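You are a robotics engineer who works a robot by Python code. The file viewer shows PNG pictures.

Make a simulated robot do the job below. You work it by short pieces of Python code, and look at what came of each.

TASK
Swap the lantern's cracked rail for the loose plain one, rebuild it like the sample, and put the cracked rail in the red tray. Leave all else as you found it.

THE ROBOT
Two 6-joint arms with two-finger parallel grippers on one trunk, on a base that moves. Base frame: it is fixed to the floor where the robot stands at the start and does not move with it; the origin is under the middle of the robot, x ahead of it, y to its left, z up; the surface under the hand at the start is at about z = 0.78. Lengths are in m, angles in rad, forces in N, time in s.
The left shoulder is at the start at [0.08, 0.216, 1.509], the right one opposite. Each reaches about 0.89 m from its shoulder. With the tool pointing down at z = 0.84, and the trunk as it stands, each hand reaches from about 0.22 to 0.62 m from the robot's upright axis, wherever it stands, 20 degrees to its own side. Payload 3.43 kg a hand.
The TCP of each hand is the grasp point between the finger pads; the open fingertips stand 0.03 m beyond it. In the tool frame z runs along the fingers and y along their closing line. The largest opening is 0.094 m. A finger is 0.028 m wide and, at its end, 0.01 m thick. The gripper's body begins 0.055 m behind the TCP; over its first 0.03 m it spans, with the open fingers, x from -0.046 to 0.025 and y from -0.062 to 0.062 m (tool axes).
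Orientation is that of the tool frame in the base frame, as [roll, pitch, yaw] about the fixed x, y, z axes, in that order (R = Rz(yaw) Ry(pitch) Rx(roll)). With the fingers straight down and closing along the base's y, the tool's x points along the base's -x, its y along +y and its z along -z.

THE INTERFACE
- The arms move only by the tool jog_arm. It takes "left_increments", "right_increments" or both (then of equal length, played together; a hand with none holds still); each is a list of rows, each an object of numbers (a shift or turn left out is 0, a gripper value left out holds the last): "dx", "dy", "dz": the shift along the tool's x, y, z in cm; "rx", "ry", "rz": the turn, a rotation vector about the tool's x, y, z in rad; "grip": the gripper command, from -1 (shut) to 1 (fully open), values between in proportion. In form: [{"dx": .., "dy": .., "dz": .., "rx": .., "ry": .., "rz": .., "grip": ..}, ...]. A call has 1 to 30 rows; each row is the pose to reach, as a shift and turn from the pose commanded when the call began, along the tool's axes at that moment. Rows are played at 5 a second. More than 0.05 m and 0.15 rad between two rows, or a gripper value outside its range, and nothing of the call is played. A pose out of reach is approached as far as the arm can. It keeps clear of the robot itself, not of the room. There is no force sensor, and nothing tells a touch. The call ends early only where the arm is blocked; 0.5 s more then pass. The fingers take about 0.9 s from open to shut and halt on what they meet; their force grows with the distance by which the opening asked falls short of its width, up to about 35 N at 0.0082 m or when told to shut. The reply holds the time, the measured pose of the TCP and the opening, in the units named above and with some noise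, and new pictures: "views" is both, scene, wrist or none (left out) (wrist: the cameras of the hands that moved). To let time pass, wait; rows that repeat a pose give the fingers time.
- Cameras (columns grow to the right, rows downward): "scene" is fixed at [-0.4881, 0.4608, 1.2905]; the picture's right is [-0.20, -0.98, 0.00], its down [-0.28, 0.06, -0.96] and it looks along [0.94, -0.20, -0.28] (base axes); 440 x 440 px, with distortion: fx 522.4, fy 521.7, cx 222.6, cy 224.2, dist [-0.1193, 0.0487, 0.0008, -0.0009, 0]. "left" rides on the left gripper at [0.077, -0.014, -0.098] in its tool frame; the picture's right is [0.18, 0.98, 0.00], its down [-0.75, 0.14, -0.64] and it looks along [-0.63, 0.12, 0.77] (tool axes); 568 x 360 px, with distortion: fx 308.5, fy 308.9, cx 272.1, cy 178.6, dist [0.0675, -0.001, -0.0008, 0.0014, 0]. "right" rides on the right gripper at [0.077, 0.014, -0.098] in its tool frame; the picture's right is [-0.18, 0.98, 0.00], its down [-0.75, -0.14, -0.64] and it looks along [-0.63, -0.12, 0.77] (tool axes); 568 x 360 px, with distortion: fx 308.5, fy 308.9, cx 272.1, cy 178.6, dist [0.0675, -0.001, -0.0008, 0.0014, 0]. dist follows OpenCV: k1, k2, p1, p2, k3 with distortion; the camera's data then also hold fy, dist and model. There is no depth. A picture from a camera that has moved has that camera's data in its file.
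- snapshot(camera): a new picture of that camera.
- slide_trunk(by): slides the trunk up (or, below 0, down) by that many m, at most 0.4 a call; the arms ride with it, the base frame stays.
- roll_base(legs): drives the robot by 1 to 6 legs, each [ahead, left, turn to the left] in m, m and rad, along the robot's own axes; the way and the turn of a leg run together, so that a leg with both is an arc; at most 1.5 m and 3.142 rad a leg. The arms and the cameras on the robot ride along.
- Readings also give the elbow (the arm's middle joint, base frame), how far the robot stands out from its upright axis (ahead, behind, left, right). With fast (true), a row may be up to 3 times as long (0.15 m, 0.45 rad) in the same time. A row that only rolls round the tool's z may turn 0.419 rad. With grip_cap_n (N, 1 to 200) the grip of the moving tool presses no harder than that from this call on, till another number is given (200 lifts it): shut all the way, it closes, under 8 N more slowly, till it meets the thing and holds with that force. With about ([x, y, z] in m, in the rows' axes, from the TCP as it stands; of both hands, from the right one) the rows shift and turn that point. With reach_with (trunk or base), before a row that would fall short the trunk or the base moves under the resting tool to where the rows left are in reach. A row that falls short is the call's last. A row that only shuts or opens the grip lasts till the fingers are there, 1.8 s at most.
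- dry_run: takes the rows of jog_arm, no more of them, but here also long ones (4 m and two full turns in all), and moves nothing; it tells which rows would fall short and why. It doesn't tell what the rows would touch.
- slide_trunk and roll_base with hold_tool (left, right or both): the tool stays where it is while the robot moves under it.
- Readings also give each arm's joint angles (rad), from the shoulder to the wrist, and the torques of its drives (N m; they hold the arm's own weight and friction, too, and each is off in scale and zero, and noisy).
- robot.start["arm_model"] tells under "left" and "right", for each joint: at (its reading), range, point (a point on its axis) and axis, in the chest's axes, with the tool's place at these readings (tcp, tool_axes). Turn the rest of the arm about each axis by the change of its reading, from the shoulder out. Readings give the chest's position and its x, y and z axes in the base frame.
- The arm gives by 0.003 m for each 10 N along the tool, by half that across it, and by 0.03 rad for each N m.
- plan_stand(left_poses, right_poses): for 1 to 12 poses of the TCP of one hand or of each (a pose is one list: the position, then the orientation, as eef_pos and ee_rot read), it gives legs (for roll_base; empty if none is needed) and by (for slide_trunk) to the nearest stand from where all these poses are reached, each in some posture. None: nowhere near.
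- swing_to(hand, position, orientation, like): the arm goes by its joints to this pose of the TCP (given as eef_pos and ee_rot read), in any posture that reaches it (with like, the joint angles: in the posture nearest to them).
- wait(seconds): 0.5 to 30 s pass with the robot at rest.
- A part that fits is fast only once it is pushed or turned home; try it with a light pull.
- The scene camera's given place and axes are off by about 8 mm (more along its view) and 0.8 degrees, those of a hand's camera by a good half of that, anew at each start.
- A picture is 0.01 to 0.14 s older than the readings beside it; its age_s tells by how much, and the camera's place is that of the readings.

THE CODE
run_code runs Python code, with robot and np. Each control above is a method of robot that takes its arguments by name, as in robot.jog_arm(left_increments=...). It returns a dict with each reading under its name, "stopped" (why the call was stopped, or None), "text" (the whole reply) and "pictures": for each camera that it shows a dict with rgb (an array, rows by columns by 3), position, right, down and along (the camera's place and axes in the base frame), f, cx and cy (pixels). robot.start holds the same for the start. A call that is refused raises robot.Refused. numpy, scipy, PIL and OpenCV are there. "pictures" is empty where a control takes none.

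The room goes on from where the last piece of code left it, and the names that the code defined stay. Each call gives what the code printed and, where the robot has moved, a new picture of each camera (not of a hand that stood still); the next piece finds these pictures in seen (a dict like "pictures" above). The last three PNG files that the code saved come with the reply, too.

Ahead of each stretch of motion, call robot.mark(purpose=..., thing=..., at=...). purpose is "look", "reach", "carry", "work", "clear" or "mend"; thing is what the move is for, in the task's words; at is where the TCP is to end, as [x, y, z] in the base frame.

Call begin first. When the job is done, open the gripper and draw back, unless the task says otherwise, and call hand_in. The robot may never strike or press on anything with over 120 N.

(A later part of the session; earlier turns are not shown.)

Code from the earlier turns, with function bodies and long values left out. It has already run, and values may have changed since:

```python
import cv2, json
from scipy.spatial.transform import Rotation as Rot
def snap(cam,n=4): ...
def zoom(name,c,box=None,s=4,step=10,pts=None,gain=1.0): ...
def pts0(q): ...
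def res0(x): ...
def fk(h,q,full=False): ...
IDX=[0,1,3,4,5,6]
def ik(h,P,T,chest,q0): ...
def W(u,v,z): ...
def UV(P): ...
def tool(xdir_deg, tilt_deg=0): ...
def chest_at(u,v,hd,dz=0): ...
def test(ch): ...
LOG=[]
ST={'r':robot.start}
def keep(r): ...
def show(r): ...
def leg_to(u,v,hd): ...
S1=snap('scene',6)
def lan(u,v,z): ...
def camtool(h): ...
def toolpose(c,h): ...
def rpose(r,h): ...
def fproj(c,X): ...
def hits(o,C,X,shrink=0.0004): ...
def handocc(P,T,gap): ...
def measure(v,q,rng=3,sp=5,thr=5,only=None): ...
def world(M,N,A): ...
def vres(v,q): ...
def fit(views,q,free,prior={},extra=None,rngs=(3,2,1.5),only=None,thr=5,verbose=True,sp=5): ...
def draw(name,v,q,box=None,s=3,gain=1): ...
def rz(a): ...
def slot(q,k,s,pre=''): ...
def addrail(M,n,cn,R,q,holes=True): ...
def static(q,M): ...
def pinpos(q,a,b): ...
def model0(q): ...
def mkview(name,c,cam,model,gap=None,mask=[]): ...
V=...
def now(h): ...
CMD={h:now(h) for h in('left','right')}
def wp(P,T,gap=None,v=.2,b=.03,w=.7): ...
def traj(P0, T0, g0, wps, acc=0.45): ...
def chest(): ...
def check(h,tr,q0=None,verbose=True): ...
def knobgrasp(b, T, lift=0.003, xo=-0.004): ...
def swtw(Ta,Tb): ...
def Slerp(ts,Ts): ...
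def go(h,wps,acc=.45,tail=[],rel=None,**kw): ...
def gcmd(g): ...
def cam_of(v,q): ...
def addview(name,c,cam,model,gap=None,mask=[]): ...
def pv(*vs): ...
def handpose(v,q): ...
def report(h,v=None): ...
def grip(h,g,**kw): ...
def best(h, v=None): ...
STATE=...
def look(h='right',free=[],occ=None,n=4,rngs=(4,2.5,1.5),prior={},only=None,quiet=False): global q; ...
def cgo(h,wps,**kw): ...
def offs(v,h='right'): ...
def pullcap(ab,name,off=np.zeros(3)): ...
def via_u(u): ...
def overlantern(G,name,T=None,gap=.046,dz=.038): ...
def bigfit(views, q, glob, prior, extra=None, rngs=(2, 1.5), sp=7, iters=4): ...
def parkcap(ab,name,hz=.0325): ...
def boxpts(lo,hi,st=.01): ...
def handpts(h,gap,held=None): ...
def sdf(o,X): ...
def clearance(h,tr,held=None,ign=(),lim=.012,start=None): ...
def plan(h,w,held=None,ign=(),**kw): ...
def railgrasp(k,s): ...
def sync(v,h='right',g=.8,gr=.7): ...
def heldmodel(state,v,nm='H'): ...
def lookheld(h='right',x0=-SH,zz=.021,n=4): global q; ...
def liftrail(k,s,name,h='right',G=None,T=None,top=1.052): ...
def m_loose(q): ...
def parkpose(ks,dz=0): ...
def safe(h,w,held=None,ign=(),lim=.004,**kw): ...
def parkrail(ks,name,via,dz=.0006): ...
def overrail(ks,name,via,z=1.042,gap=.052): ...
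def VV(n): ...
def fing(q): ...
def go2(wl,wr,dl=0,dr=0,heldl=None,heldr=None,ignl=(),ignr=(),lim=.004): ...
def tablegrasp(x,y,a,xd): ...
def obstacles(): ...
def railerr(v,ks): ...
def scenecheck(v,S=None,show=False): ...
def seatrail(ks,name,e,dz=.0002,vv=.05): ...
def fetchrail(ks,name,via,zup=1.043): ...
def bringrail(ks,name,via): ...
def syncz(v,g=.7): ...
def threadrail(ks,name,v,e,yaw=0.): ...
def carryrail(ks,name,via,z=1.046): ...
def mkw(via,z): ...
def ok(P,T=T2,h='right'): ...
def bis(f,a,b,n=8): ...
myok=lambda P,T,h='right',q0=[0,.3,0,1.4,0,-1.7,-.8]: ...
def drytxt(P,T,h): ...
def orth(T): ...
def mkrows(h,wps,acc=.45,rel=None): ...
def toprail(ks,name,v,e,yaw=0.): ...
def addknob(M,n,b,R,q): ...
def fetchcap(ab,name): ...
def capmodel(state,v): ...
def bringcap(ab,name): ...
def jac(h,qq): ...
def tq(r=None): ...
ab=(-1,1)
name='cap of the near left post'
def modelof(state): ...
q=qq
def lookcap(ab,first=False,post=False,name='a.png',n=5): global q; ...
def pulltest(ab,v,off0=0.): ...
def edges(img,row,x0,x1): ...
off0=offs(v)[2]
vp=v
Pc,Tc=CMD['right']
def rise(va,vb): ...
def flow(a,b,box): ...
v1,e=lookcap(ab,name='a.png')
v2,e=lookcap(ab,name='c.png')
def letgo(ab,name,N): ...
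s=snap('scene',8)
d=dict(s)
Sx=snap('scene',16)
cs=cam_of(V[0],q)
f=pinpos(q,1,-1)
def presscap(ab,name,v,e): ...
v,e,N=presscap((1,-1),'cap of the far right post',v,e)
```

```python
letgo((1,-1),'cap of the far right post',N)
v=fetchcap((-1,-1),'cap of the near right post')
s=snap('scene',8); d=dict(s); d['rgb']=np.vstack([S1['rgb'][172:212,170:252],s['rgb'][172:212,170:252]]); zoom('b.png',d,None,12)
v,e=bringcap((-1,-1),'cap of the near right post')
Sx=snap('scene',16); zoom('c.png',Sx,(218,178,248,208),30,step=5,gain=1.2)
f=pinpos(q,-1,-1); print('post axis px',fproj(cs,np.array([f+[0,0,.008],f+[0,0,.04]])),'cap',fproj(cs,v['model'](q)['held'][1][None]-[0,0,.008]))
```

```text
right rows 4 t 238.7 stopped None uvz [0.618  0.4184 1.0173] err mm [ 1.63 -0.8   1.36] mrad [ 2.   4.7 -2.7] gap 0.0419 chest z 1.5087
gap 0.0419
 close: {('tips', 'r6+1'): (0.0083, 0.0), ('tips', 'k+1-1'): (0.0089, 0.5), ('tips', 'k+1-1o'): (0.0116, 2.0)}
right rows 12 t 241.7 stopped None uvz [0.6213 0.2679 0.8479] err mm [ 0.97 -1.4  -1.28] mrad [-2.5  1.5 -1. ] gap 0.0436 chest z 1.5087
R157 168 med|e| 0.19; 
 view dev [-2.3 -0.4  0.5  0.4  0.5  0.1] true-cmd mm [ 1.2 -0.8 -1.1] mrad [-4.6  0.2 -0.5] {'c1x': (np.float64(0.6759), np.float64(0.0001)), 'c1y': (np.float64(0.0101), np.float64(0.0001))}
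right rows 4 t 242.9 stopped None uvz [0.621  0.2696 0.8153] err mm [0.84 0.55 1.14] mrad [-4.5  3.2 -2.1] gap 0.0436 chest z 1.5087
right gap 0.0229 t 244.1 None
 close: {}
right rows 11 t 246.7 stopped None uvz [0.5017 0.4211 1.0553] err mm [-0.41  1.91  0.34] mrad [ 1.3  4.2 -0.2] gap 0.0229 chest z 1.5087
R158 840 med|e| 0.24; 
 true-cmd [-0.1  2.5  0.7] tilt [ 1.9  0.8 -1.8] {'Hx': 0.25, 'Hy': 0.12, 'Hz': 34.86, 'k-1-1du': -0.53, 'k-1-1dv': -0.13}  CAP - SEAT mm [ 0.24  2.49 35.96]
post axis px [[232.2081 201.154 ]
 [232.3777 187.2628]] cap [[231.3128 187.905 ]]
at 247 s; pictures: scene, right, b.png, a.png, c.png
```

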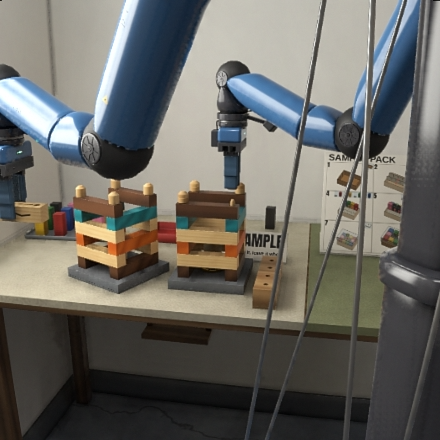

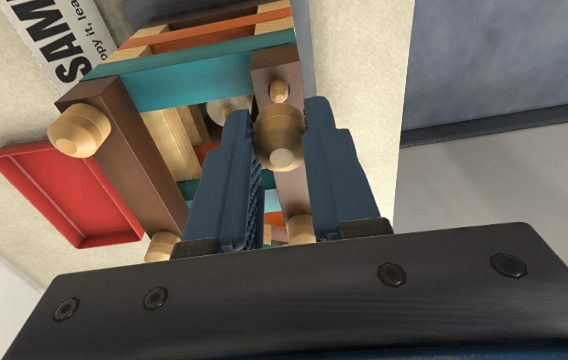

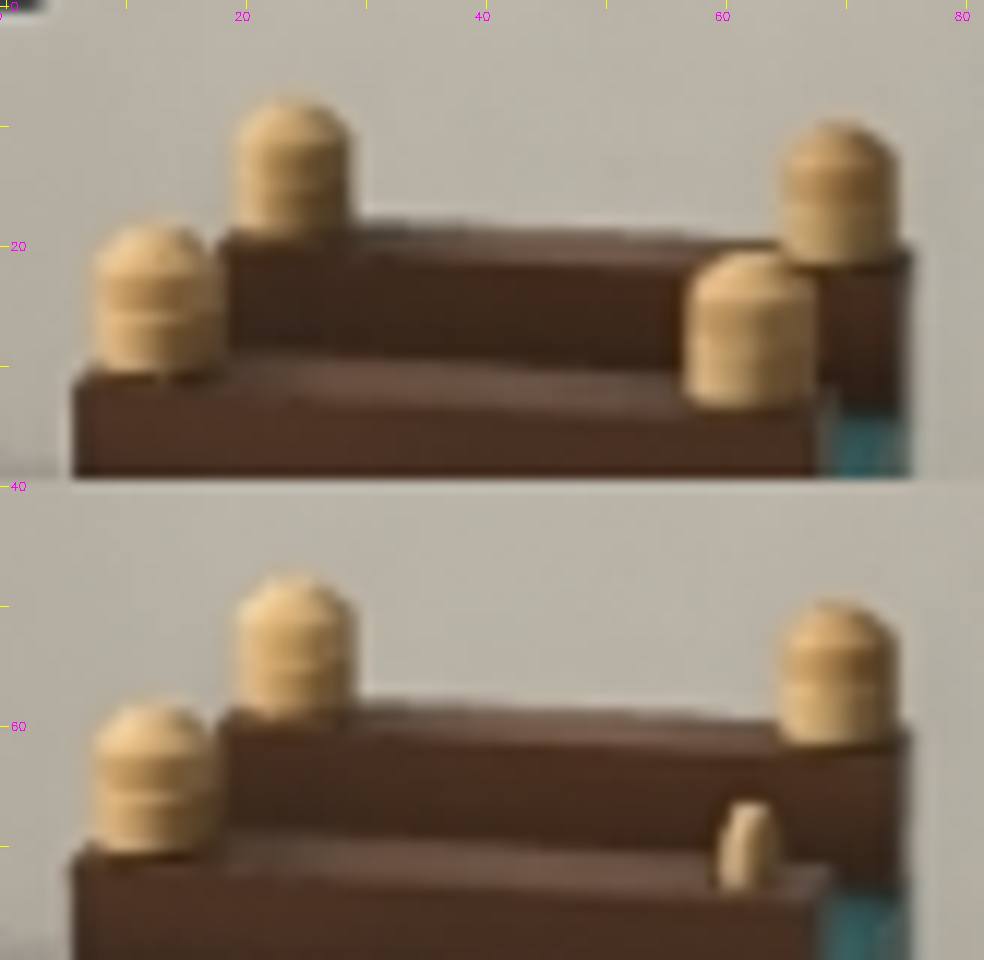

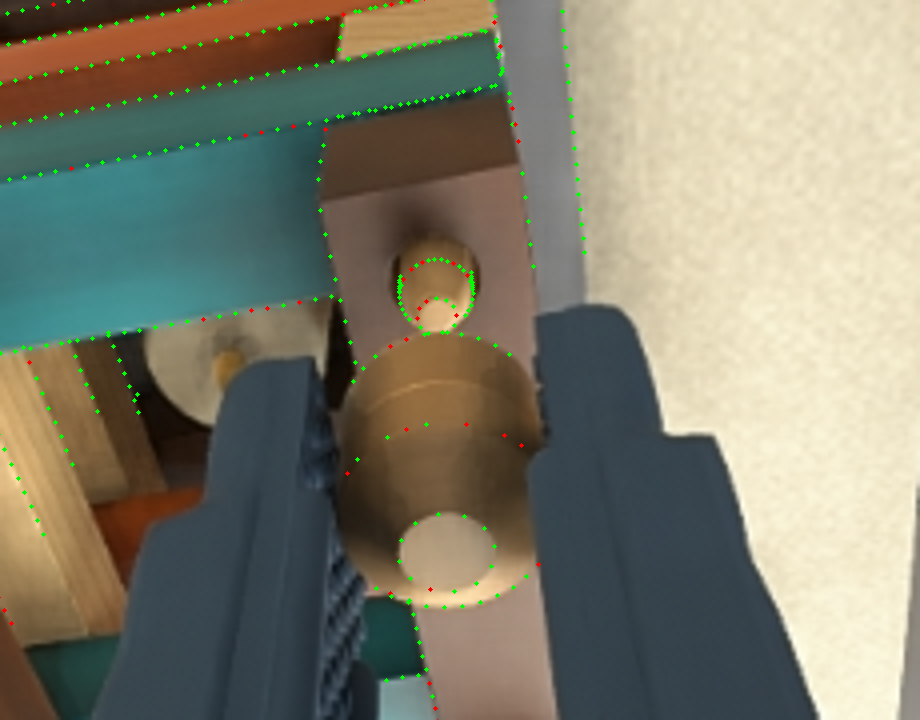

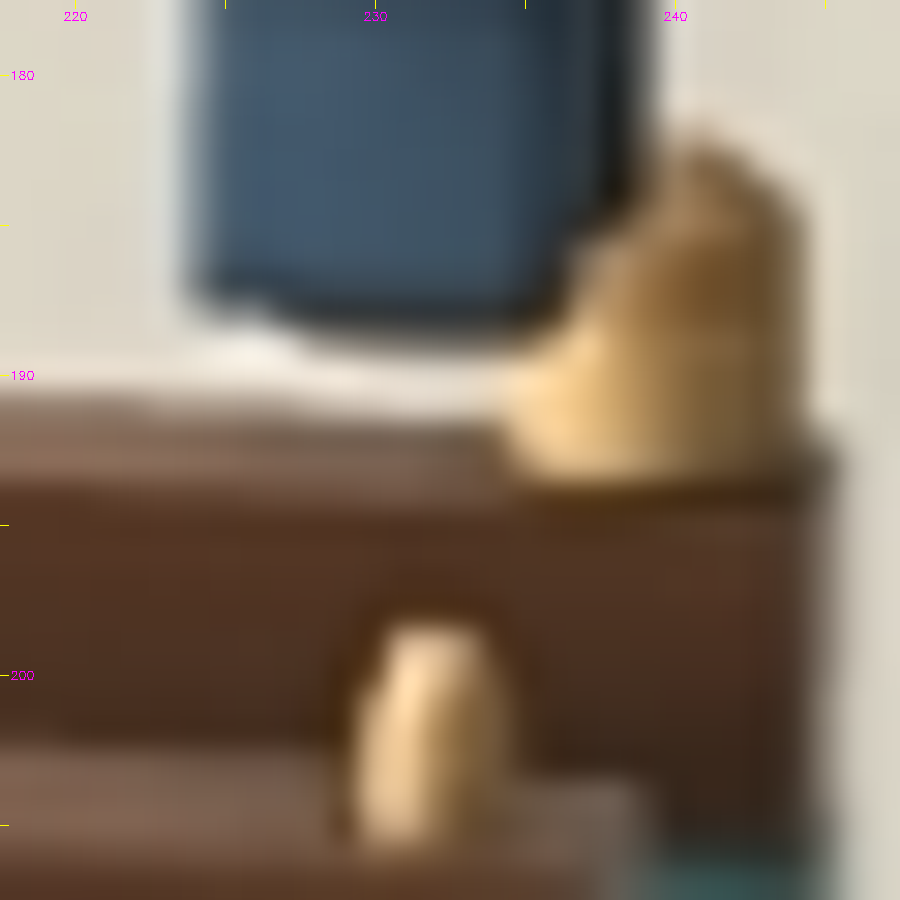

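```python
e2=e-W(-.0002,.0011,0)
v,e,N=presscap((-1,-1),'cap of the near right post',v,e2)
```

```text
right rows 12 t 249.1 stopped None uvz [0.5021 0.4199 1.0176] err mm [0.66 2.54 9.09] mrad [ 9.4 -0.4 -1.6] gap 0.0229 chest z 1.509
[ 1.74 14.63  8.56  0.06  0.28 -0.25] [ 1.12  6.65  3.53  0.06  0.04 -0.3 ]
R159 807 med|e| 0.22; 
 true-cmd [0.4 2.7 8.8] tilt [ 8.4 -3.7 -3.3] {'Hx': 1.16, 'Hy': 0.25, 'Hz': 32.26}  CAP - SEAT mm [0.07 0.07 0.15]
right rows 6 t 250.4 stopped None uvz [0.5026 0.4193 1.0181] err mm [ 1.21  1.98 -0.16] mrad [ 9.5 -0.5  0.1] gap 0.0229 chest z 1.509
[ 2.45 13.63  8.02 -0.26 -0.72 -0.27]
R160 815 med|e| 0.21; 
 true-cmd [ 0.5  2.3 -1.1] tilt [ 7.1 -1.6 -1.9] {'Hx': 0.91, 'Hy': 0.17, 'Hz': 32.41}  CAP - SEAT mm [ 0.16 -0.17 -0.1 ]
held back by mm 1.807656603457941
at 250 s; pictures: scene, right, b.png, c.png
```

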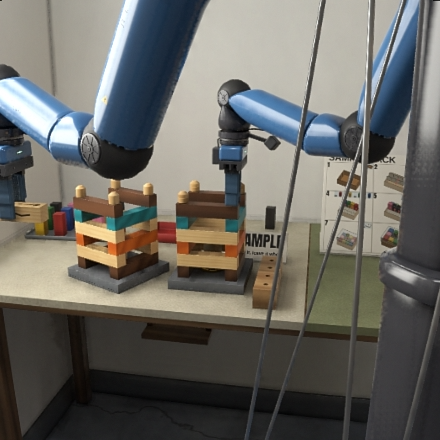

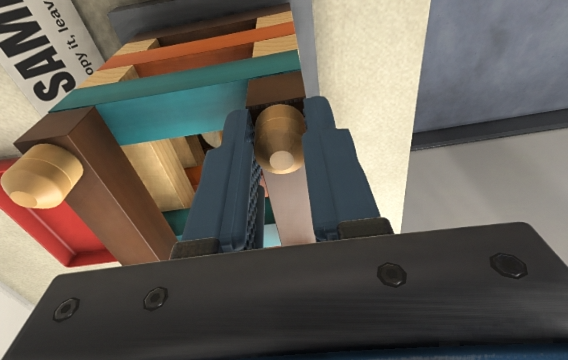

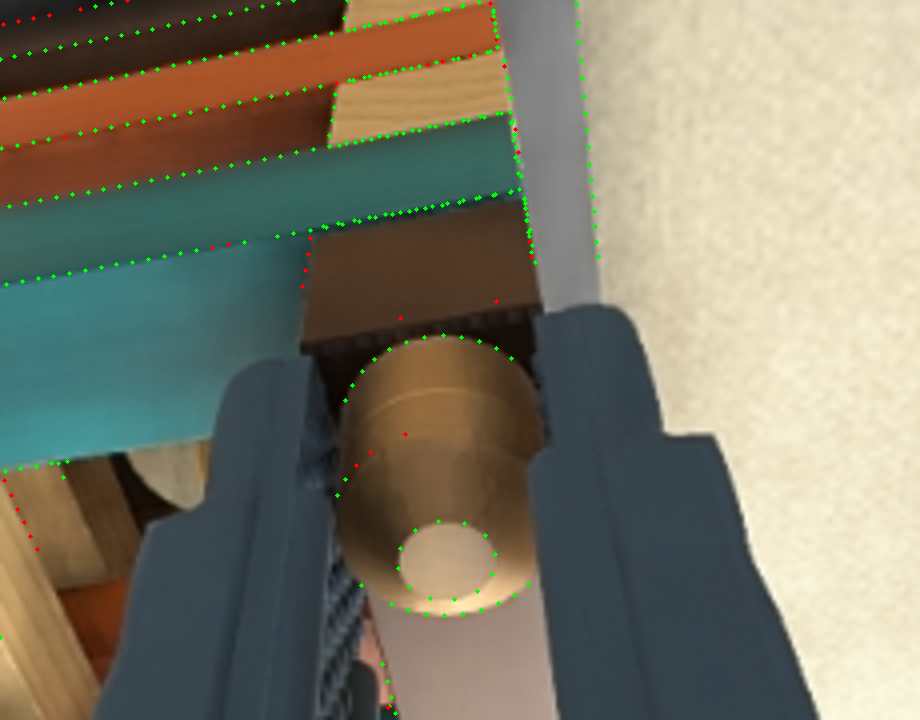

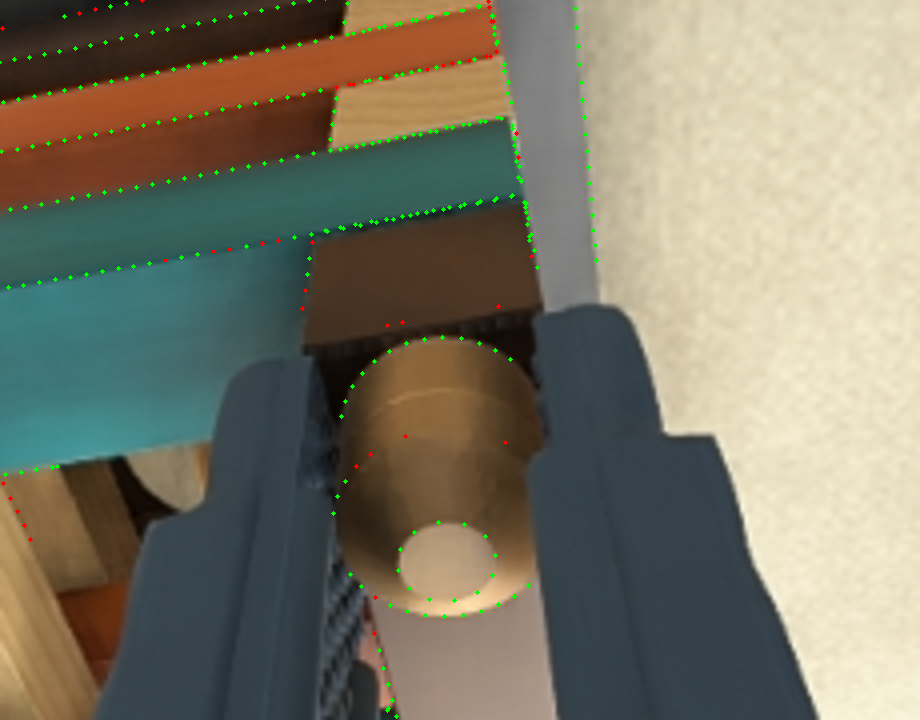

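```python
import inspect
print(CMD['right'][0], N, UV(CMD['right'][0]))
tq()
```

```text
[0.6232 0.1927 1.0183] [0.6232 0.1927 1.0166] [0.5014 0.4173 1.0183]
at 250 s; pictures: none, as the robot has not moved
```

```python
print('before',tq())
robot.mark(purpose='work',thing='near right cap',at=[float(a) for a in N])
cgo('right',[wp(N+[0,0,.0029],CMD['right'][1],v=.008)],tail=[0,0]); print(tq())
v,e=lookcap((-1,-1),name='c.png')
```

```text
before [ 2.45 13.63  8.02 -0.26 -0.72 -0.27]
right rows 3 t 251.1 stopped None uvz [0.5026 0.4193 1.0181] err mm [ 1.25  1.96 -1.42] mrad [ 8.8 -0.2  0.4] gap 0.0229 chest z 1.509
[ 2.5  13.79  8.38 -0.44 -0.89 -0.21]
R161 812 med|e| 0.22; 
 true-cmd [ 0.6  2.3 -2.3] tilt [ 6.5 -0.3 -1.7] {'Hx': 0.92, 'Hy': 0.17, 'Hz': 32.38}  CAP - SEAT mm [ 0.27 -0.22 -0.08]
at 251 s; pictures: scene, c.png
```

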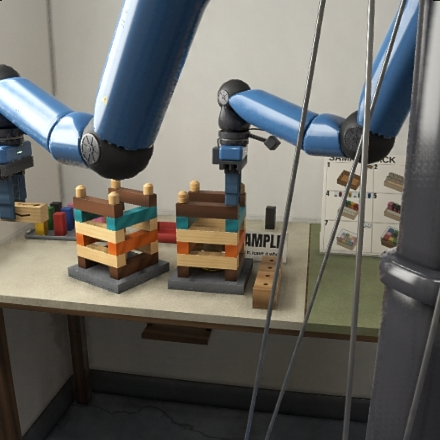

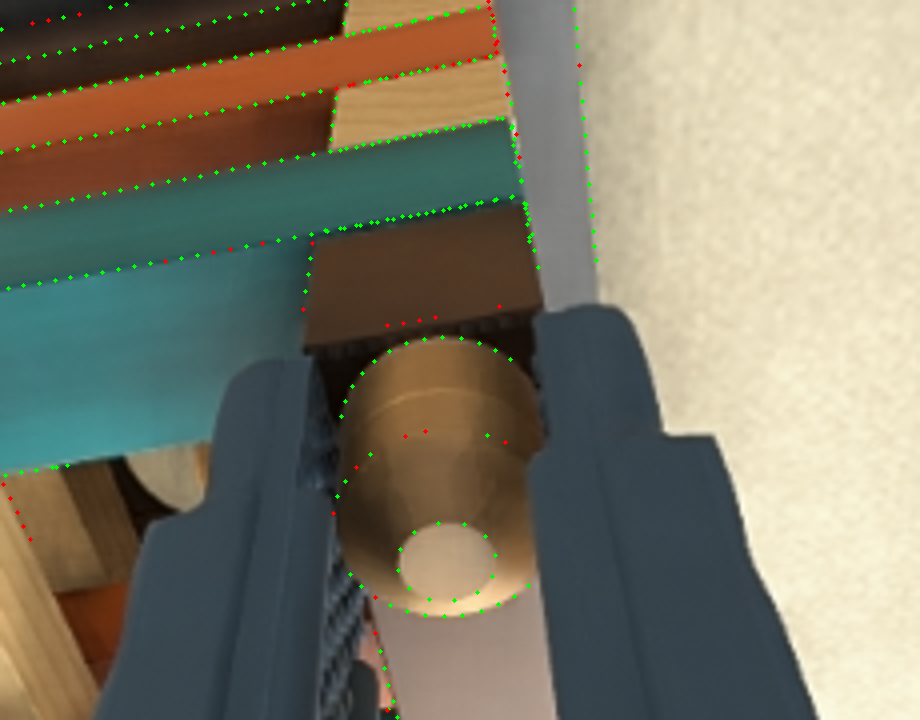

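```python
for r in LOG[-34:]:
    try:
        print(r['t'],np.round(UV(np.array(r['right_eef_pos'])),4),np.round(r['right_ee_rot'],3),r['right_finger_gap'],tq(r))
    except Exception as ex: print(ex,list(r.keys())); break
```

```text
196.3 [0.6175 0.5328 1.0253] [-3.139  0.002 -1.965] 0.0237 [ 1.82 23.96 10.23 -0.15  0.1  -0.24]
197.1 [0.6176 0.5326 1.0274] [-3.139  0.002 -1.965] 0.0416 [ 1.69 23.18  8.55 -0.15  0.13 -0.24]
201.0 [0.437  0.2654 0.8485] [-3.138  0.009 -1.965] 0.0438 [ 1.64  6.74  8.28 -0.21  0.24 -0.15]
202.2 [0.4409 0.2656 0.8125] [-3.138  0.009 -1.965] 0.0438 [ 1.35  6.97  8.01 -0.27  0.3  -0.13]
203.5 [0.4406 0.2657 0.813 ] [-3.138  0.001 -1.963] 0.0228 [ 1.6   7.52  7.91 -0.12  0.28 -0.25]
206.9 [0.5023 0.5328 1.0546] [-3.139  0.004 -1.967] 0.0228 [ 2.36 19.29  9.59 -0.06  0.1  -0.28]
209.2 [0.5023 0.5354 1.0181] [-3.138  0.007 -1.963] 0.0228 [ 2.02 13.36  5.5  -0.17  0.31 -0.27]
210.1 [0.5025 0.5342 1.018 ] [-3.139  0.006 -1.965] 0.0228 [ 2.36 20.25  8.65 -0.15  0.19 -0.22]
211.1 [0.5033 0.5332 1.027 ] [-3.141  0.004 -1.965] 0.0234 [ 1.62 19.16  8.29 -0.18  0.15 -0.25]
211.9 [0.5029 0.5327 1.027 ] [-3.141  0.004 -1.965] 0.0229 [ 1.96 20.01  8.43 -0.05  0.18 -0.19]
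213.1 [0.5006 0.5339 1.0566] [-3.141  0.004 -1.965] 0.0231 [ 1.64 20.44  8.31 -0.15  0.17 -0.11]
215.5 [0.503  0.5321 1.0203] [-3.136  0.009 -1.963] 0.0231 [ 1.56 10.52  3.79 -0.07  0.03 -0.27]
216.1 [0.5034 0.5329 1.0193] [-3.141  0.005 -1.965] 0.0231 [ 1.47 18.53  7.48 -0.16 -0.09 -0.14]
217.3 [0.5037 0.531  1.0262] [ 3.139  0.002 -1.964] 0.0234 [ 1.57 19.04  8.56 -0.11  0.25 -0.14]
217.9 [0.5038 0.5314 1.026 ] [ 3.139  0.002 -1.964] 0.0229 [ 1.92 18.98  8.13 -0.05  0.06 -0.31]
219.1 [0.5035 0.5316 1.0564] [ 3.139  0.002 -1.964] 0.0228 [ 2.29 19.91  9.27 -0.17  0.16 -0.27]
221.9 [0.5032 0.5351 1.0173] [-3.14   0.011 -1.965] 0.0228 [ 2.11 11.52  3.91 -0.23  0.19 -0.23]
223.2 [0.503  0.5345 1.0178] [-3.142  0.007 -1.967] 0.023 [ 1.53 18.86  8.27 -0.19 -0.09 -0.14]
224.0 [0.5029 0.5339 1.0178] [ 3.14   0.002 -1.966] 0.023 [ 2.38 22.43  9.58 -0.04  0.18 -0.18]
225.3 [0.503  0.5343 1.0175] [ 3.14   0.002 -1.966] 0.0417 [ 2.05 18.74  8.97 -0.08  0.24 -0.21]
229.0 [0.5588 0.2656 0.8483] [-3.136  0.006 -1.966] 0.0438 [ 1.55 10.48  8.93 -0.14  0.22 -0.29]
230.3 [0.5594 0.2674 0.8146] [-3.136  0.006 -1.966] 0.0438 [ 1.99 11.23  8.08 -0.18  0.15 -0.17]
231.2 [0.5598 0.2675 0.8146] [ 3.14   0.006 -1.968] 0.023 [ 1.68 11.58  7.69 -0.09  0.08 -0.15]
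233.8 [0.6172 0.4189 1.0556] [ 3.14   0.005 -1.968] 0.023 [ 2.76 17.9   8.9   0.    0.26 -0.25]
236.2 [0.6196 0.4185 1.0165] [ 3.141  0.012 -1.966] 0.023 [ 1.94 10.1   3.12 -0.19  0.11 -0.21]
237.5 [0.6198 0.4185 1.0167] [ 3.138  0.003 -1.968] 0.023 [ 1.4  20.3   9.86 -0.11  0.02 -0.24]
238.7 [0.6194 0.4182 1.0161] [ 3.138  0.003 -1.968] 0.0419 [ 2.21 17.63  8.53 -0.13  0.22 -0.3 ]
241.7 [0.6215 0.2681 0.8478] [ 3.141 -0.003 -1.967] 0.0436 [ 2.26 13.55  8.3  -0.13  0.04 -0.24]
242.9 [0.621  0.2701 0.8139] [ 3.141 -0.003 -1.967] 0.0436 [ 2.28 13.7   8.12 -0.11  0.01 -0.28]
244.1 [0.6205 0.2702 0.814 ] [ 3.138  0.003 -1.964] 0.0229 [ 2.02 13.83  8.24 -0.09  0.12 -0.23]
246.7 [0.5024 0.4206 1.0555] [ 3.138  0.003 -1.964] 0.0229 [ 1.74 14.63  8.56  0.06  0.28 -0.25]
249.1 [0.502  0.4195 1.0176] [-3.141  0.011 -1.966] 0.0229 [ 1.12  6.65  3.53  0.06  0.04 -0.3 ]
250.4 [0.5031 0.4183 1.0176] [ 3.141  0.01  -1.966] 0.0229 [ 2.45 13.63  8.02 -0.26 -0.72 -0.27]
251.1 [0.5031 0.4183 1.0176] [ 3.141  0.008 -1.964] 0.0229 [ 2.5  13.79  8.38 -0.44 -0.89 -0.21]
at 251 s; pictures: none, as the robot has not moved
```

```python
def Jac(h,qq,off=0.032):
    cp,cR=chest(); J=[]
    p0,t0=fk(h,qq); p0=p0+t0[:,2]*off
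    for i in IDX:
        q2=np.array(qq,float); q2[i]+=1e-5; p,t=fk(h,q2); p=p+t[:,2]*off
        J.append(np.r_[UV(cR@(p-p0))/1e-5, UV(cR@Rot.from_matrix(t@t0.T).as_rotvec())/1e-5])
    return np.array(J)
def force(r,free):
    J=Jac('right',np.array(r['right_joint angles'])); d=tq(r)-free
    w=1/np.array([.5,.6,.4,.12,.12,.08])
    F=np.linalg.lstsq(J[:,:3]*w[:,None],d*w,rcond=None)[0]
    return np.round(F,1), np.round(d-J[:,:3]@F,2), np.round(np.linalg.solve(J,d),2)
for i in (-3,-2,-1): print(LOG[i]['t'],force(LOG[i],np.array([1.9,14.0,8.2,-.1,.15,-.23])))
for r in LOG[-20:]:
    if r['t'] in (236.2,237.5): print(r['t'],force(r,np.array([1.9,17.4,8.5,-.1,.15,-.23])))
    if r['t'] in (221.9,223.2,224.0): print(r['t'],force(r,np.array([1.9,19.,8.5,-.1,.15,-.23])))
```

```text
249.1 (array([ -1. ,   0.2, -15.1]), array([-0.35, -0.29,  0.19, -0.04,  0.01, -0.07]), array([ -2.38,  -0.79, -14.76,   0.2 ,  -0.38,   0.07]))
250.4 (array([-1.3, -3.5,  2.4]), array([ 0.19,  0.43, -0.27,  0.02, -0.02, -0.04]), array([ 0.37, -1.84,  1.96, -0.39,  0.41,  0.04]))
251.1 (array([-1.1, -4.5,  3.8]), array([-0.07,  0.35, -0.22, -0.01, -0.02,  0.02]), array([-0.3 , -2.82,  3.44, -0.4 ,  0.2 , -0.02]))
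221.9 (array([  0.6,   0.1, -14.1]), array([-0.06,  0.18, -0.14, -0.01, -0.  ,  0.  ]), array([  1.18,   1.52, -14.53,  -0.35,   0.14,   0.  ]))
223.2 (array([-0.3, -1. ,  0.4]), array([-0.44,  0.16, -0.12, -0.06, -0.  ,  0.09]), array([-0.61,  0.64,  0.03, -0.4 , -0.11, -0.09]))
224.0 (array([0.1, 0.1, 4.8]), array([ 0.47,  0.67, -0.51,  0.06, -0.01,  0.05]), array([ 3.25,  4.78,  3.2 , -1.08,  0.82, -0.05]))
236.2 (array([  0.2,  -0.1, -15.2]), array([-0.08,  0.69, -0.5 , -0.01, -0.02,  0.02]), array([  3.37,   3.46, -16.51,  -0.87,   0.76,  -0.01]))
237.5 (array([-0.5, -0.3,  5.4]), array([-0.42,  0.35, -0.25, -0.05, -0.01, -0.01]), array([ 0.62,  2.  ,  4.76, -0.58,  0.23,  0.01]))
at 251 s; pictures: none, as the robot has not moved
```

```python
N=N+W(.0005,.0017,0)
r=cgo('right',[wp(N+[0,0,.0029],CMD['right'][1],v=.008)],tail=[0,0]); print(tq(),force(r,np.array([1.9,14.0,8.2,-.1,.15,-.23])))
v,e=lookcap((-1,-1),name='c.png')
```

```text
right rows 4 t 252.0 stopped None uvz [0.5023 0.4193 1.0203] err mm [0.41 0.3  0.84] mrad [ 3.9  3.9 -0.5] gap 0.0229 chest z 1.5085
[ 1.24 14.06  8.53 -0.11  0.04 -0.2 ] (array([-0.5, -0.3,  1. ]), array([-0.56, -0.15,  0.1 , -0.06,  0.01,  0.03]), array([-1.98, -0.24,  1.18, -0.04, -0.41, -0.03]))
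R162 818 med|e| 0.22; 
 true-cmd [-0.1  0.3  0.1] tilt [ 1.2  2.9 -1.8] {'Hx': 0.93, 'Hy': 0.15, 'Hz': 32.39}  CAP - SEAT mm [-0.04 -0.63  2.34]
at 252 s; pictures: scene, c.png
```

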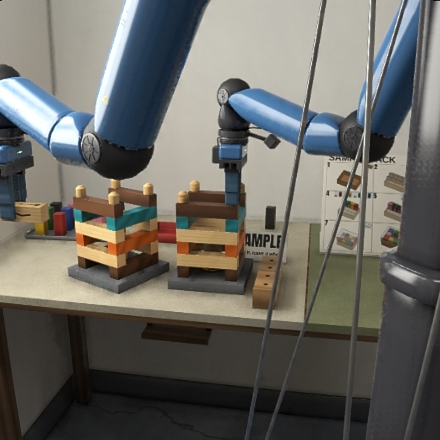

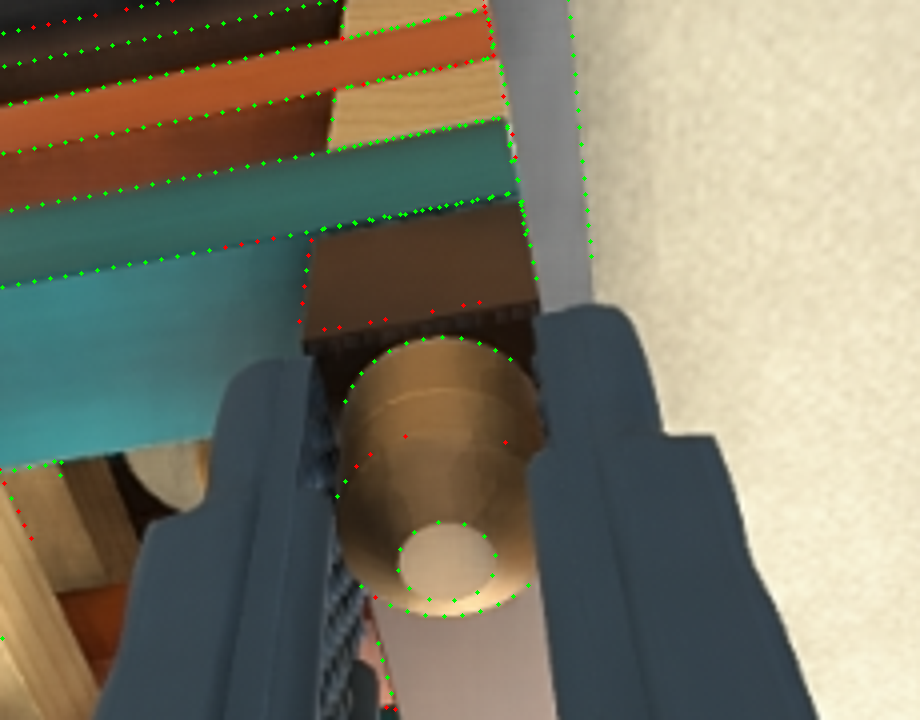

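```python
Pc,Tc=CMD['right']
robot.mark(purpose='work',thing='near right cap',at=[float(a) for a in Pc+[0,0,.035]])
r=cgo('right',[wp(Pc+[0,0,.035],Tc,v=.05)],tail=[0,0]); print(tq())
v,e=lookcap((-1,-1),post=True)
```

```text
right rows 7 t 254.0 stopped None uvz [0.5027 0.4194 1.0553] err mm [0.86 0.35 0.83] mrad [ 1.6  6.3 -0.9] gap 0.0229 chest z 1.5085
[ 1.98 15.05  8.44 -0.16  0.06 -0.22]
R163 828 med|e| 0.21; 
 true-cmd [-0.   1.2  0.6] tilt [ 2.1  3.  -1.7] {'Hx': 0.46, 'Hy': 0.09, 'Hz': 33.0, 'k-1-1du': -0.32, 'k-1-1dv': 0.1}  CAP - SEAT mm [-0.11  0.48 37.17]
at 254 s; pictures: scene, right, a.png
```

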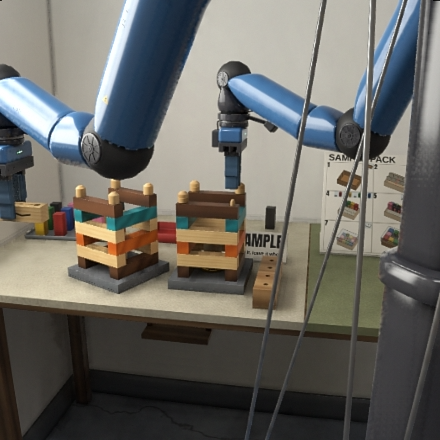

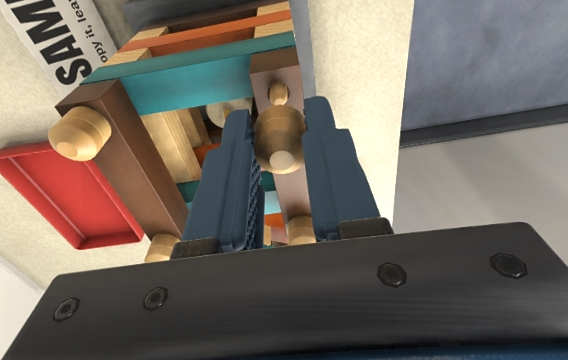

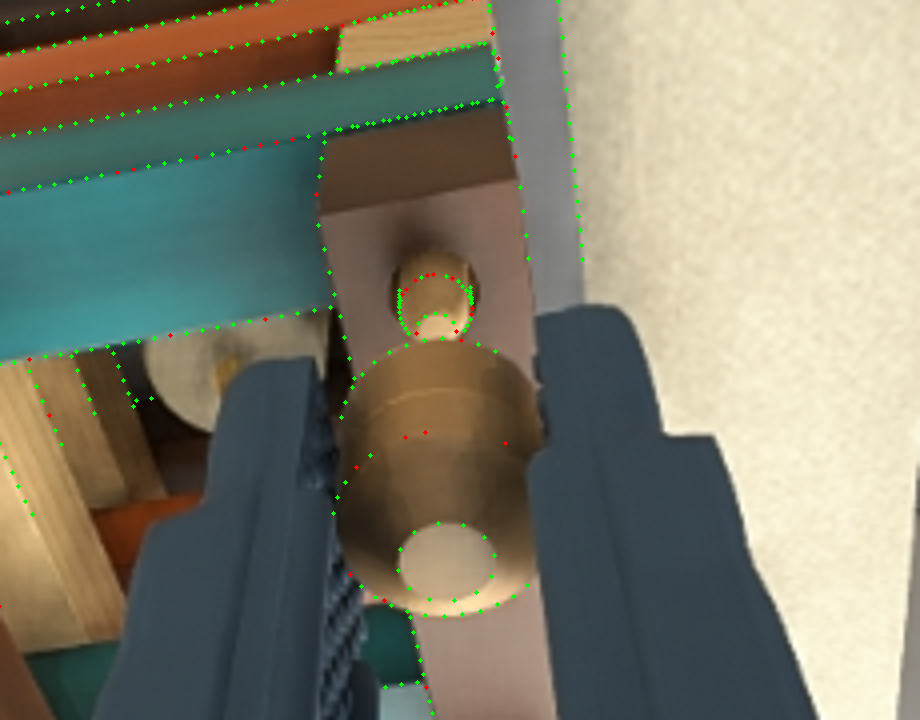

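```python
FREE=np.array([1.9,14.2,8.3,-.1,.15,-.23])
Pc,Tc=CMD['right']; off0=offs(v)[2]; SEAT=Pc-[0,0,e[2]]+W(.0001,0,0)
print(UV(SEAT),off0)
robot.mark(purpose='work',thing='near right cap',at=[float(a) for a in SEAT])
r=cgo('right',[wp(SEAT+[0,0,.024],Tc,v=.04,b=.003),wp(SEAT-[0,0,.012],Tc,v=.022)],tail=[0,0]); print(tq(),force(r,FREE))
q['Hz']-=.001; v,e=lookcap((-1,-1),name='b.png')
```

```text
[0.502  0.419  1.0173] 0.0005634671112810796
right rows 13 t 256.7 stopped None uvz [0.5028 0.42   1.0139] err mm [0.82 0.93 8.59] mrad [ 7.   1.  -2.5] gap 0.0222 chest z 1.5088
[ 1.46  8.15  3.03  0.09  0.67 -0.35] (array([  0.5,   2.5, -17.1]), array([-0.03,  0.48, -0.3 , -0.  , -0.02, -0.12]), array([  2.08,   4.5 , -17.58,  -0.52,   0.35,   0.12]))
R164 803 med|e| 0.21; 
 true-cmd [0.3 1.9 8.3] tilt [ 4.7 -1.2 -3.3] {'Hx': -0.3, 'Hy': -0.06, 'Hz': 30.95}  CAP - SEAT mm [ 0.54  2.03 -2.2 ]
at 257 s; pictures: scene, right, b.png
```

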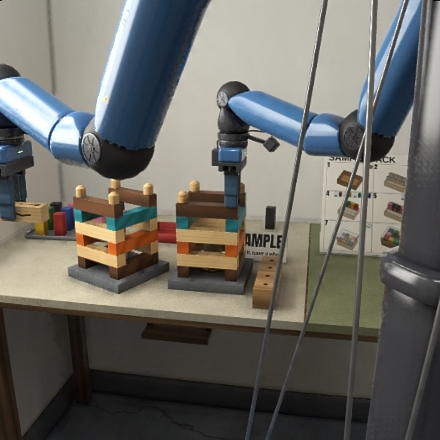

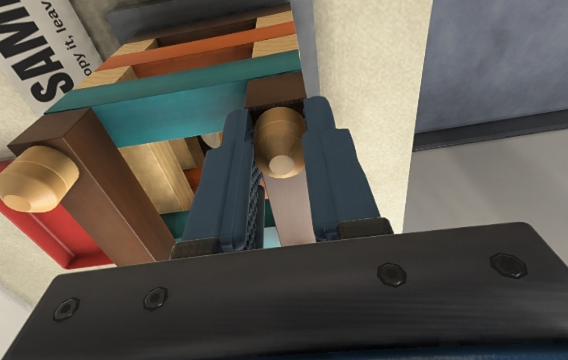

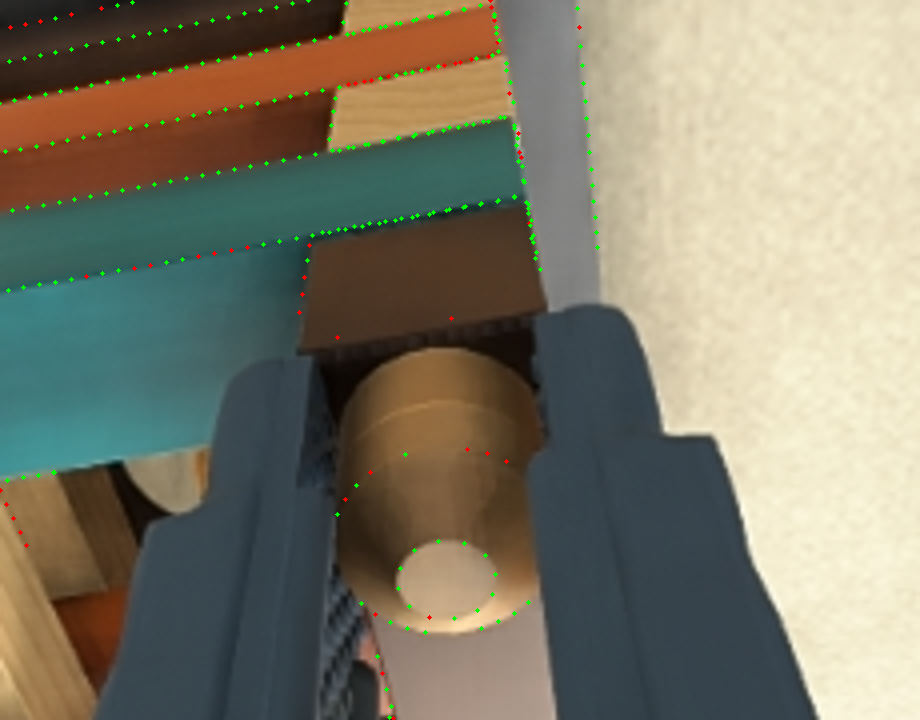

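```python
N=CMD['right'][0]+[0,0,offs(v)[2]-off0]; print(UV(N))
r=cgo('right',[wp(N+[0,0,.0005],Tc,v=.03)],tail=[0,0]); print(tq(),force(r,FREE))
q['Hz']=.0295; q['Hx']=.0009; v,e=lookcap((-1,-1),name='b.png')
```

```text
[0.502  0.419  1.0131]
right rows 4 t 257.8 stopped None uvz [0.5027 0.4205 1.0132] err mm [ 0.72  1.44 -0.34] mrad [ 3.3  1.2 -1.9] gap 0.0222 chest z 1.5088
[ 1.45 15.22  8.79 -0.08  0.22 -0.25] (array([-0. ,  0.4,  1.6]), array([-0.34,  0.13, -0.08, -0.04, -0.01, -0.02]), array([-0.27,  1.33,  1.48, -0.25, -0.09,  0.02]))
R165 817 med|e| 0.21; 
 true-cmd [0.3 1.8 0. ] tilt [ 3.5 -0.3 -2. ] {'Hx': 1.47, 'Hy': 0.18, 'Hz': 28.74}  CAP - SEAT mm [ 0.35  0.17 -0.06]
at 258 s; pictures: scene, b.png
```

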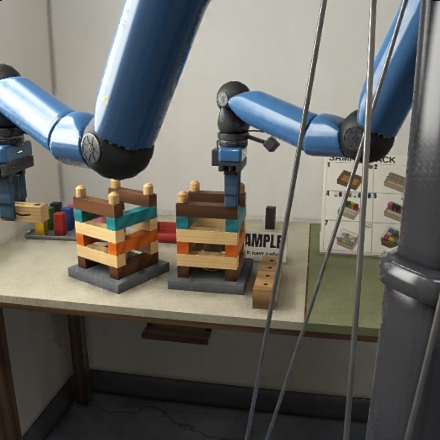

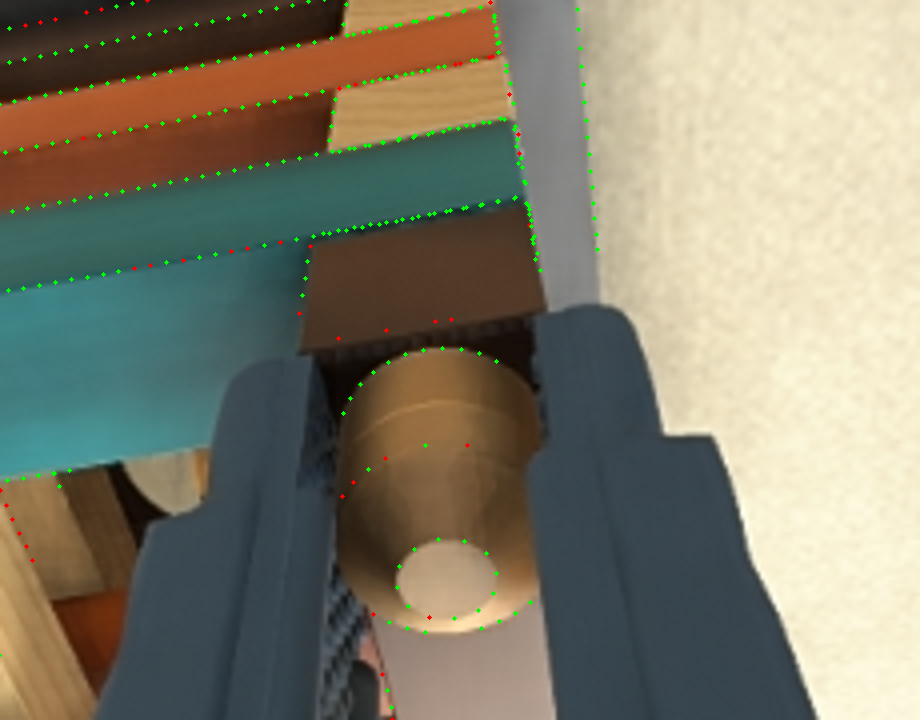

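```python
r=cgo('right',[wp(N+[0,0,.0018],Tc,v=.008)],tail=[0,0]); print(tq(),force(r,FREE))
v,e=lookcap((-1,-1),name='c.png')
```

```text
right rows 3 t 258.4 stopped None uvz [0.5025 0.4205 1.0133] err mm [ 0.47  1.48 -1.59] mrad [ 2.5  0.5 -1.1] gap 0.0222 chest z 1.5088
[ 1.82 15.19  8.59  0.18  0.15 -0.22] (array([-0.8,  0.6,  1.5]), array([ 0.39,  0.29, -0.19,  0.04, -0.01,  0.01]), array([ 0.71,  1.45,  1.17, -0.19,  0.41, -0.01]))
R166 816 med|e| 0.22; 
 true-cmd [ 0.3  1.9 -1.3] tilt [ 2.1 -0.4 -1.2] {'Hx': 1.39, 'Hy': 0.16, 'Hz': 28.83}  CAP - SEAT mm [ 0.31  0.23 -0.16]
at 258 s; pictures: scene, c.png
```

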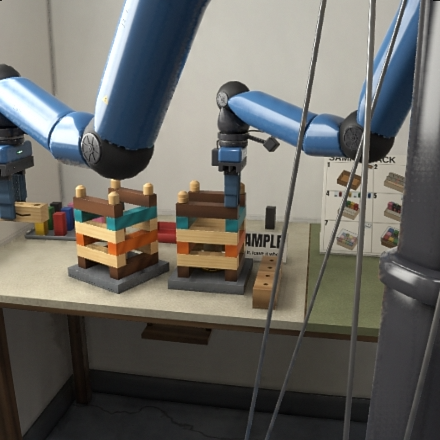

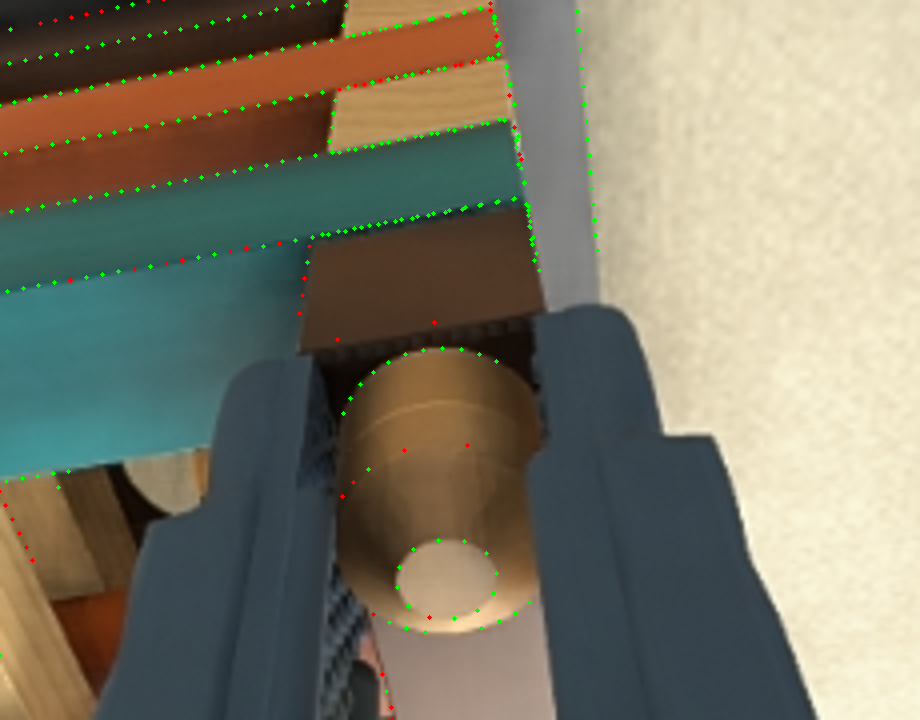

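```python
r=cgo('right',[wp(N+[0,0,.0028],Tc,v=.008)],tail=[0,0]); print(tq(),force(r,FREE))
v,e=lookcap((-1,-1),name='c.png')
```

```text
right rows 3 t 259.1 stopped None uvz [0.5019 0.4192 1.0171] err mm [-0.07  0.2   1.21] mrad [ 4.4  3.7 -0.1] gap 0.0222 chest z 1.5089
[ 1.94 14.36  7.97 -0.16  0.29 -0.2 ] (array([ 0.5,  0.4, -0.9]), array([-0.06,  0.25, -0.16, -0.01, -0.01,  0.03]), array([ 1.07,  1.61, -1.18, -0.29,  0.13, -0.03]))
R167 805 med|e| 0.21; 
 true-cmd [0.2 1.3 0.9] tilt [ 2.6  2.2 -1.1] {'Hx': 1.52, 'Hy': 0.18, 'Hz': 28.74}  CAP - SEAT mm [ 0.16 -0.41  3.13]
at 259 s; pictures: scene, right, c.png
```

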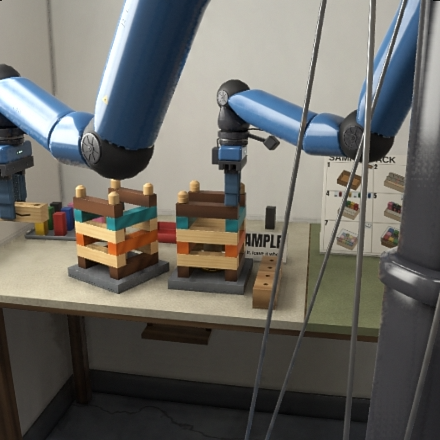

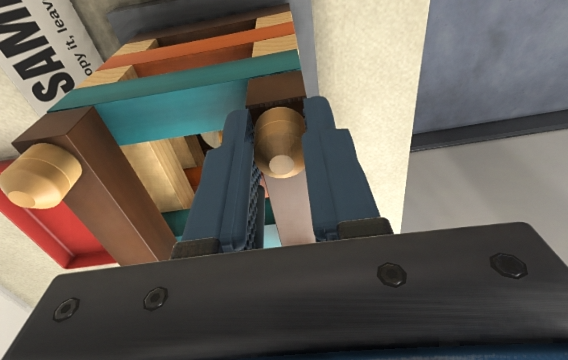

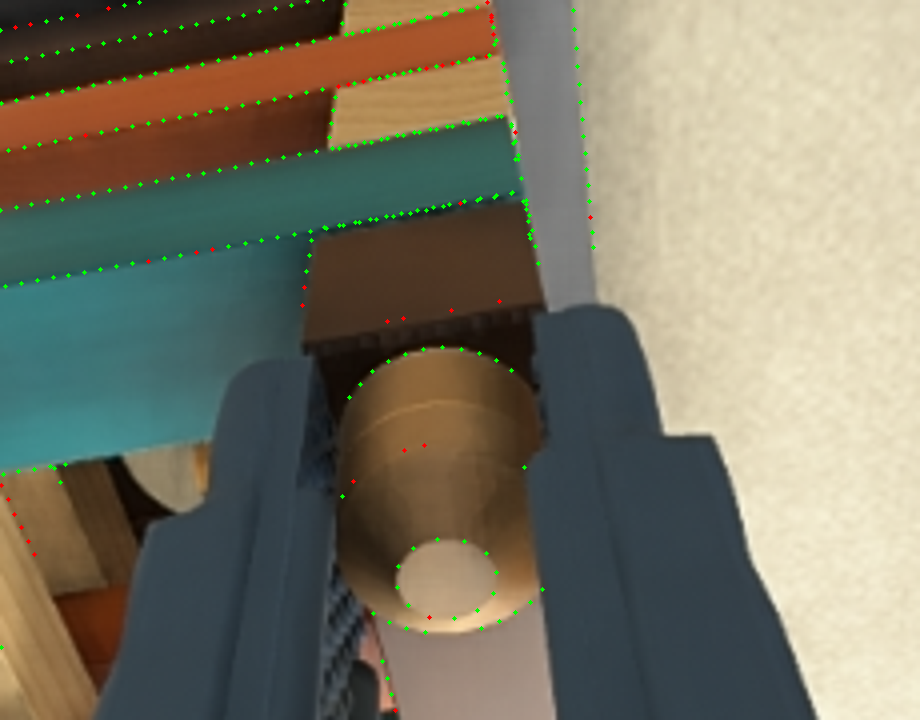

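```python
robot.mark(purpose='mend',thing='near right cap',at=[float(a) for a in N+[0,0,.038]])
r=cgo('right',[wp(N+[0,0,.0041],Tc,v=.008)],tail=[0,0]); print(tq(),force(r,FREE))
v,e=lookcap((-1,-1),name='c.png')
```

```text
right rows 3 t 259.8 stopped None uvz [0.5012 0.42   1.0164] err mm [-0.81  1.   -0.77] mrad [ 2.6  6.1 -0.3] gap 0.0222 chest z 1.5088
[ 1.95 14.5   8.78 -0.04  0.09 -0.3 ] (array([-0.3, -0.1,  1.4]), array([ 0.14, -0.17,  0.1 ,  0.02,  0.01, -0.07]), array([-0.41, -1.11,  1.52,  0.24, -0.03,  0.07]))
R168 816 med|e| 0.22; 
 true-cmd [-0.4  1.3  0. ] tilt [ 1.8  2.4 -1.4] {'Hx': 1.57, 'Hy': 0.19, 'Hz': 28.63}  CAP - SEAT mm [-0.43 -0.49  3.65]
at 260 s; pictures: scene, c.png
```

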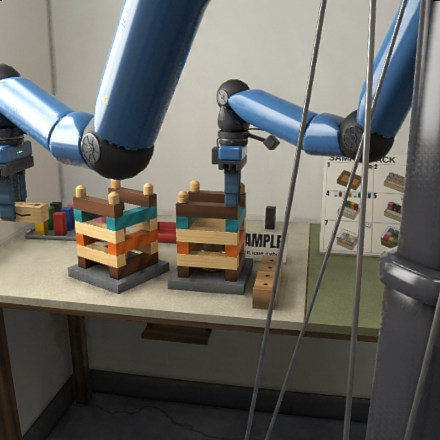

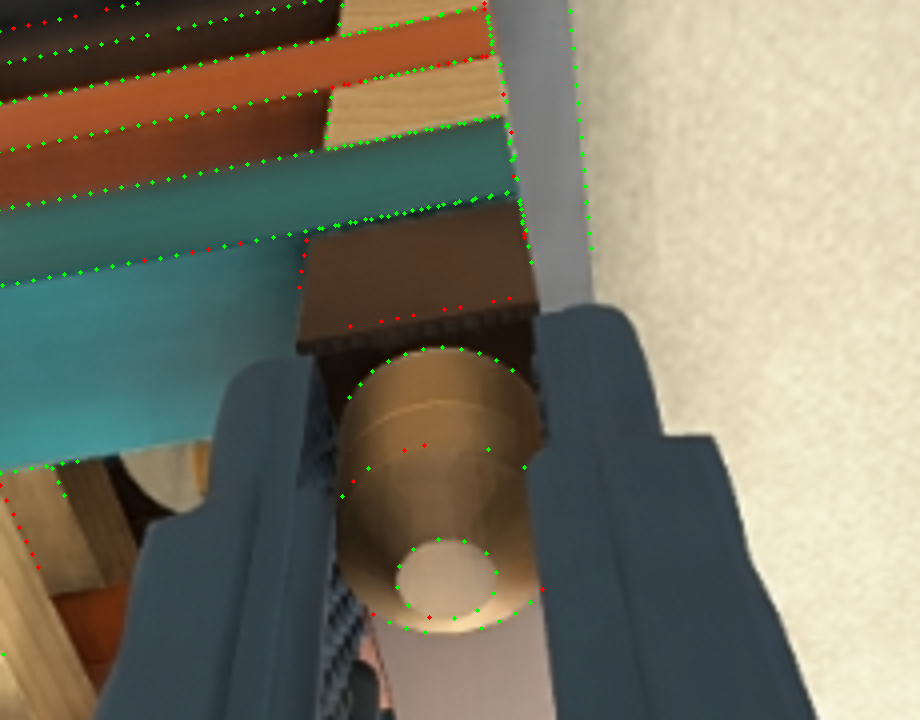

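```python
r=cgo('right',[wp(N+[0,0,.034],Tc,v=.06)],tail=[0,0]); print(tq())
v,e=lookcap((-1,-1),post=True)
```

```text
right rows 6 t 261.1 stopped None uvz [0.503  0.4198 1.0482] err mm [1.02 0.72 1.14] mrad [ 3.9  5.7 -1.7] gap 0.0222 chest z 1.5088
[ 1.99 14.74  8.05 -0.16  0.24 -0.22]
R169 810 med|e| 0.21; 
 true-cmd [0.8 0.6 0.4] tilt [ 1.7  3.2 -1.9] {'Hx': 1.1, 'Hy': 0.12, 'Hz': 29.17, 'k-1-1du': -0.46, 'k-1-1dv': -0.1}  CAP - SEAT mm [ 0.9  -0.51 33.44]
at 261 s; pictures: scene, right, a.png
```

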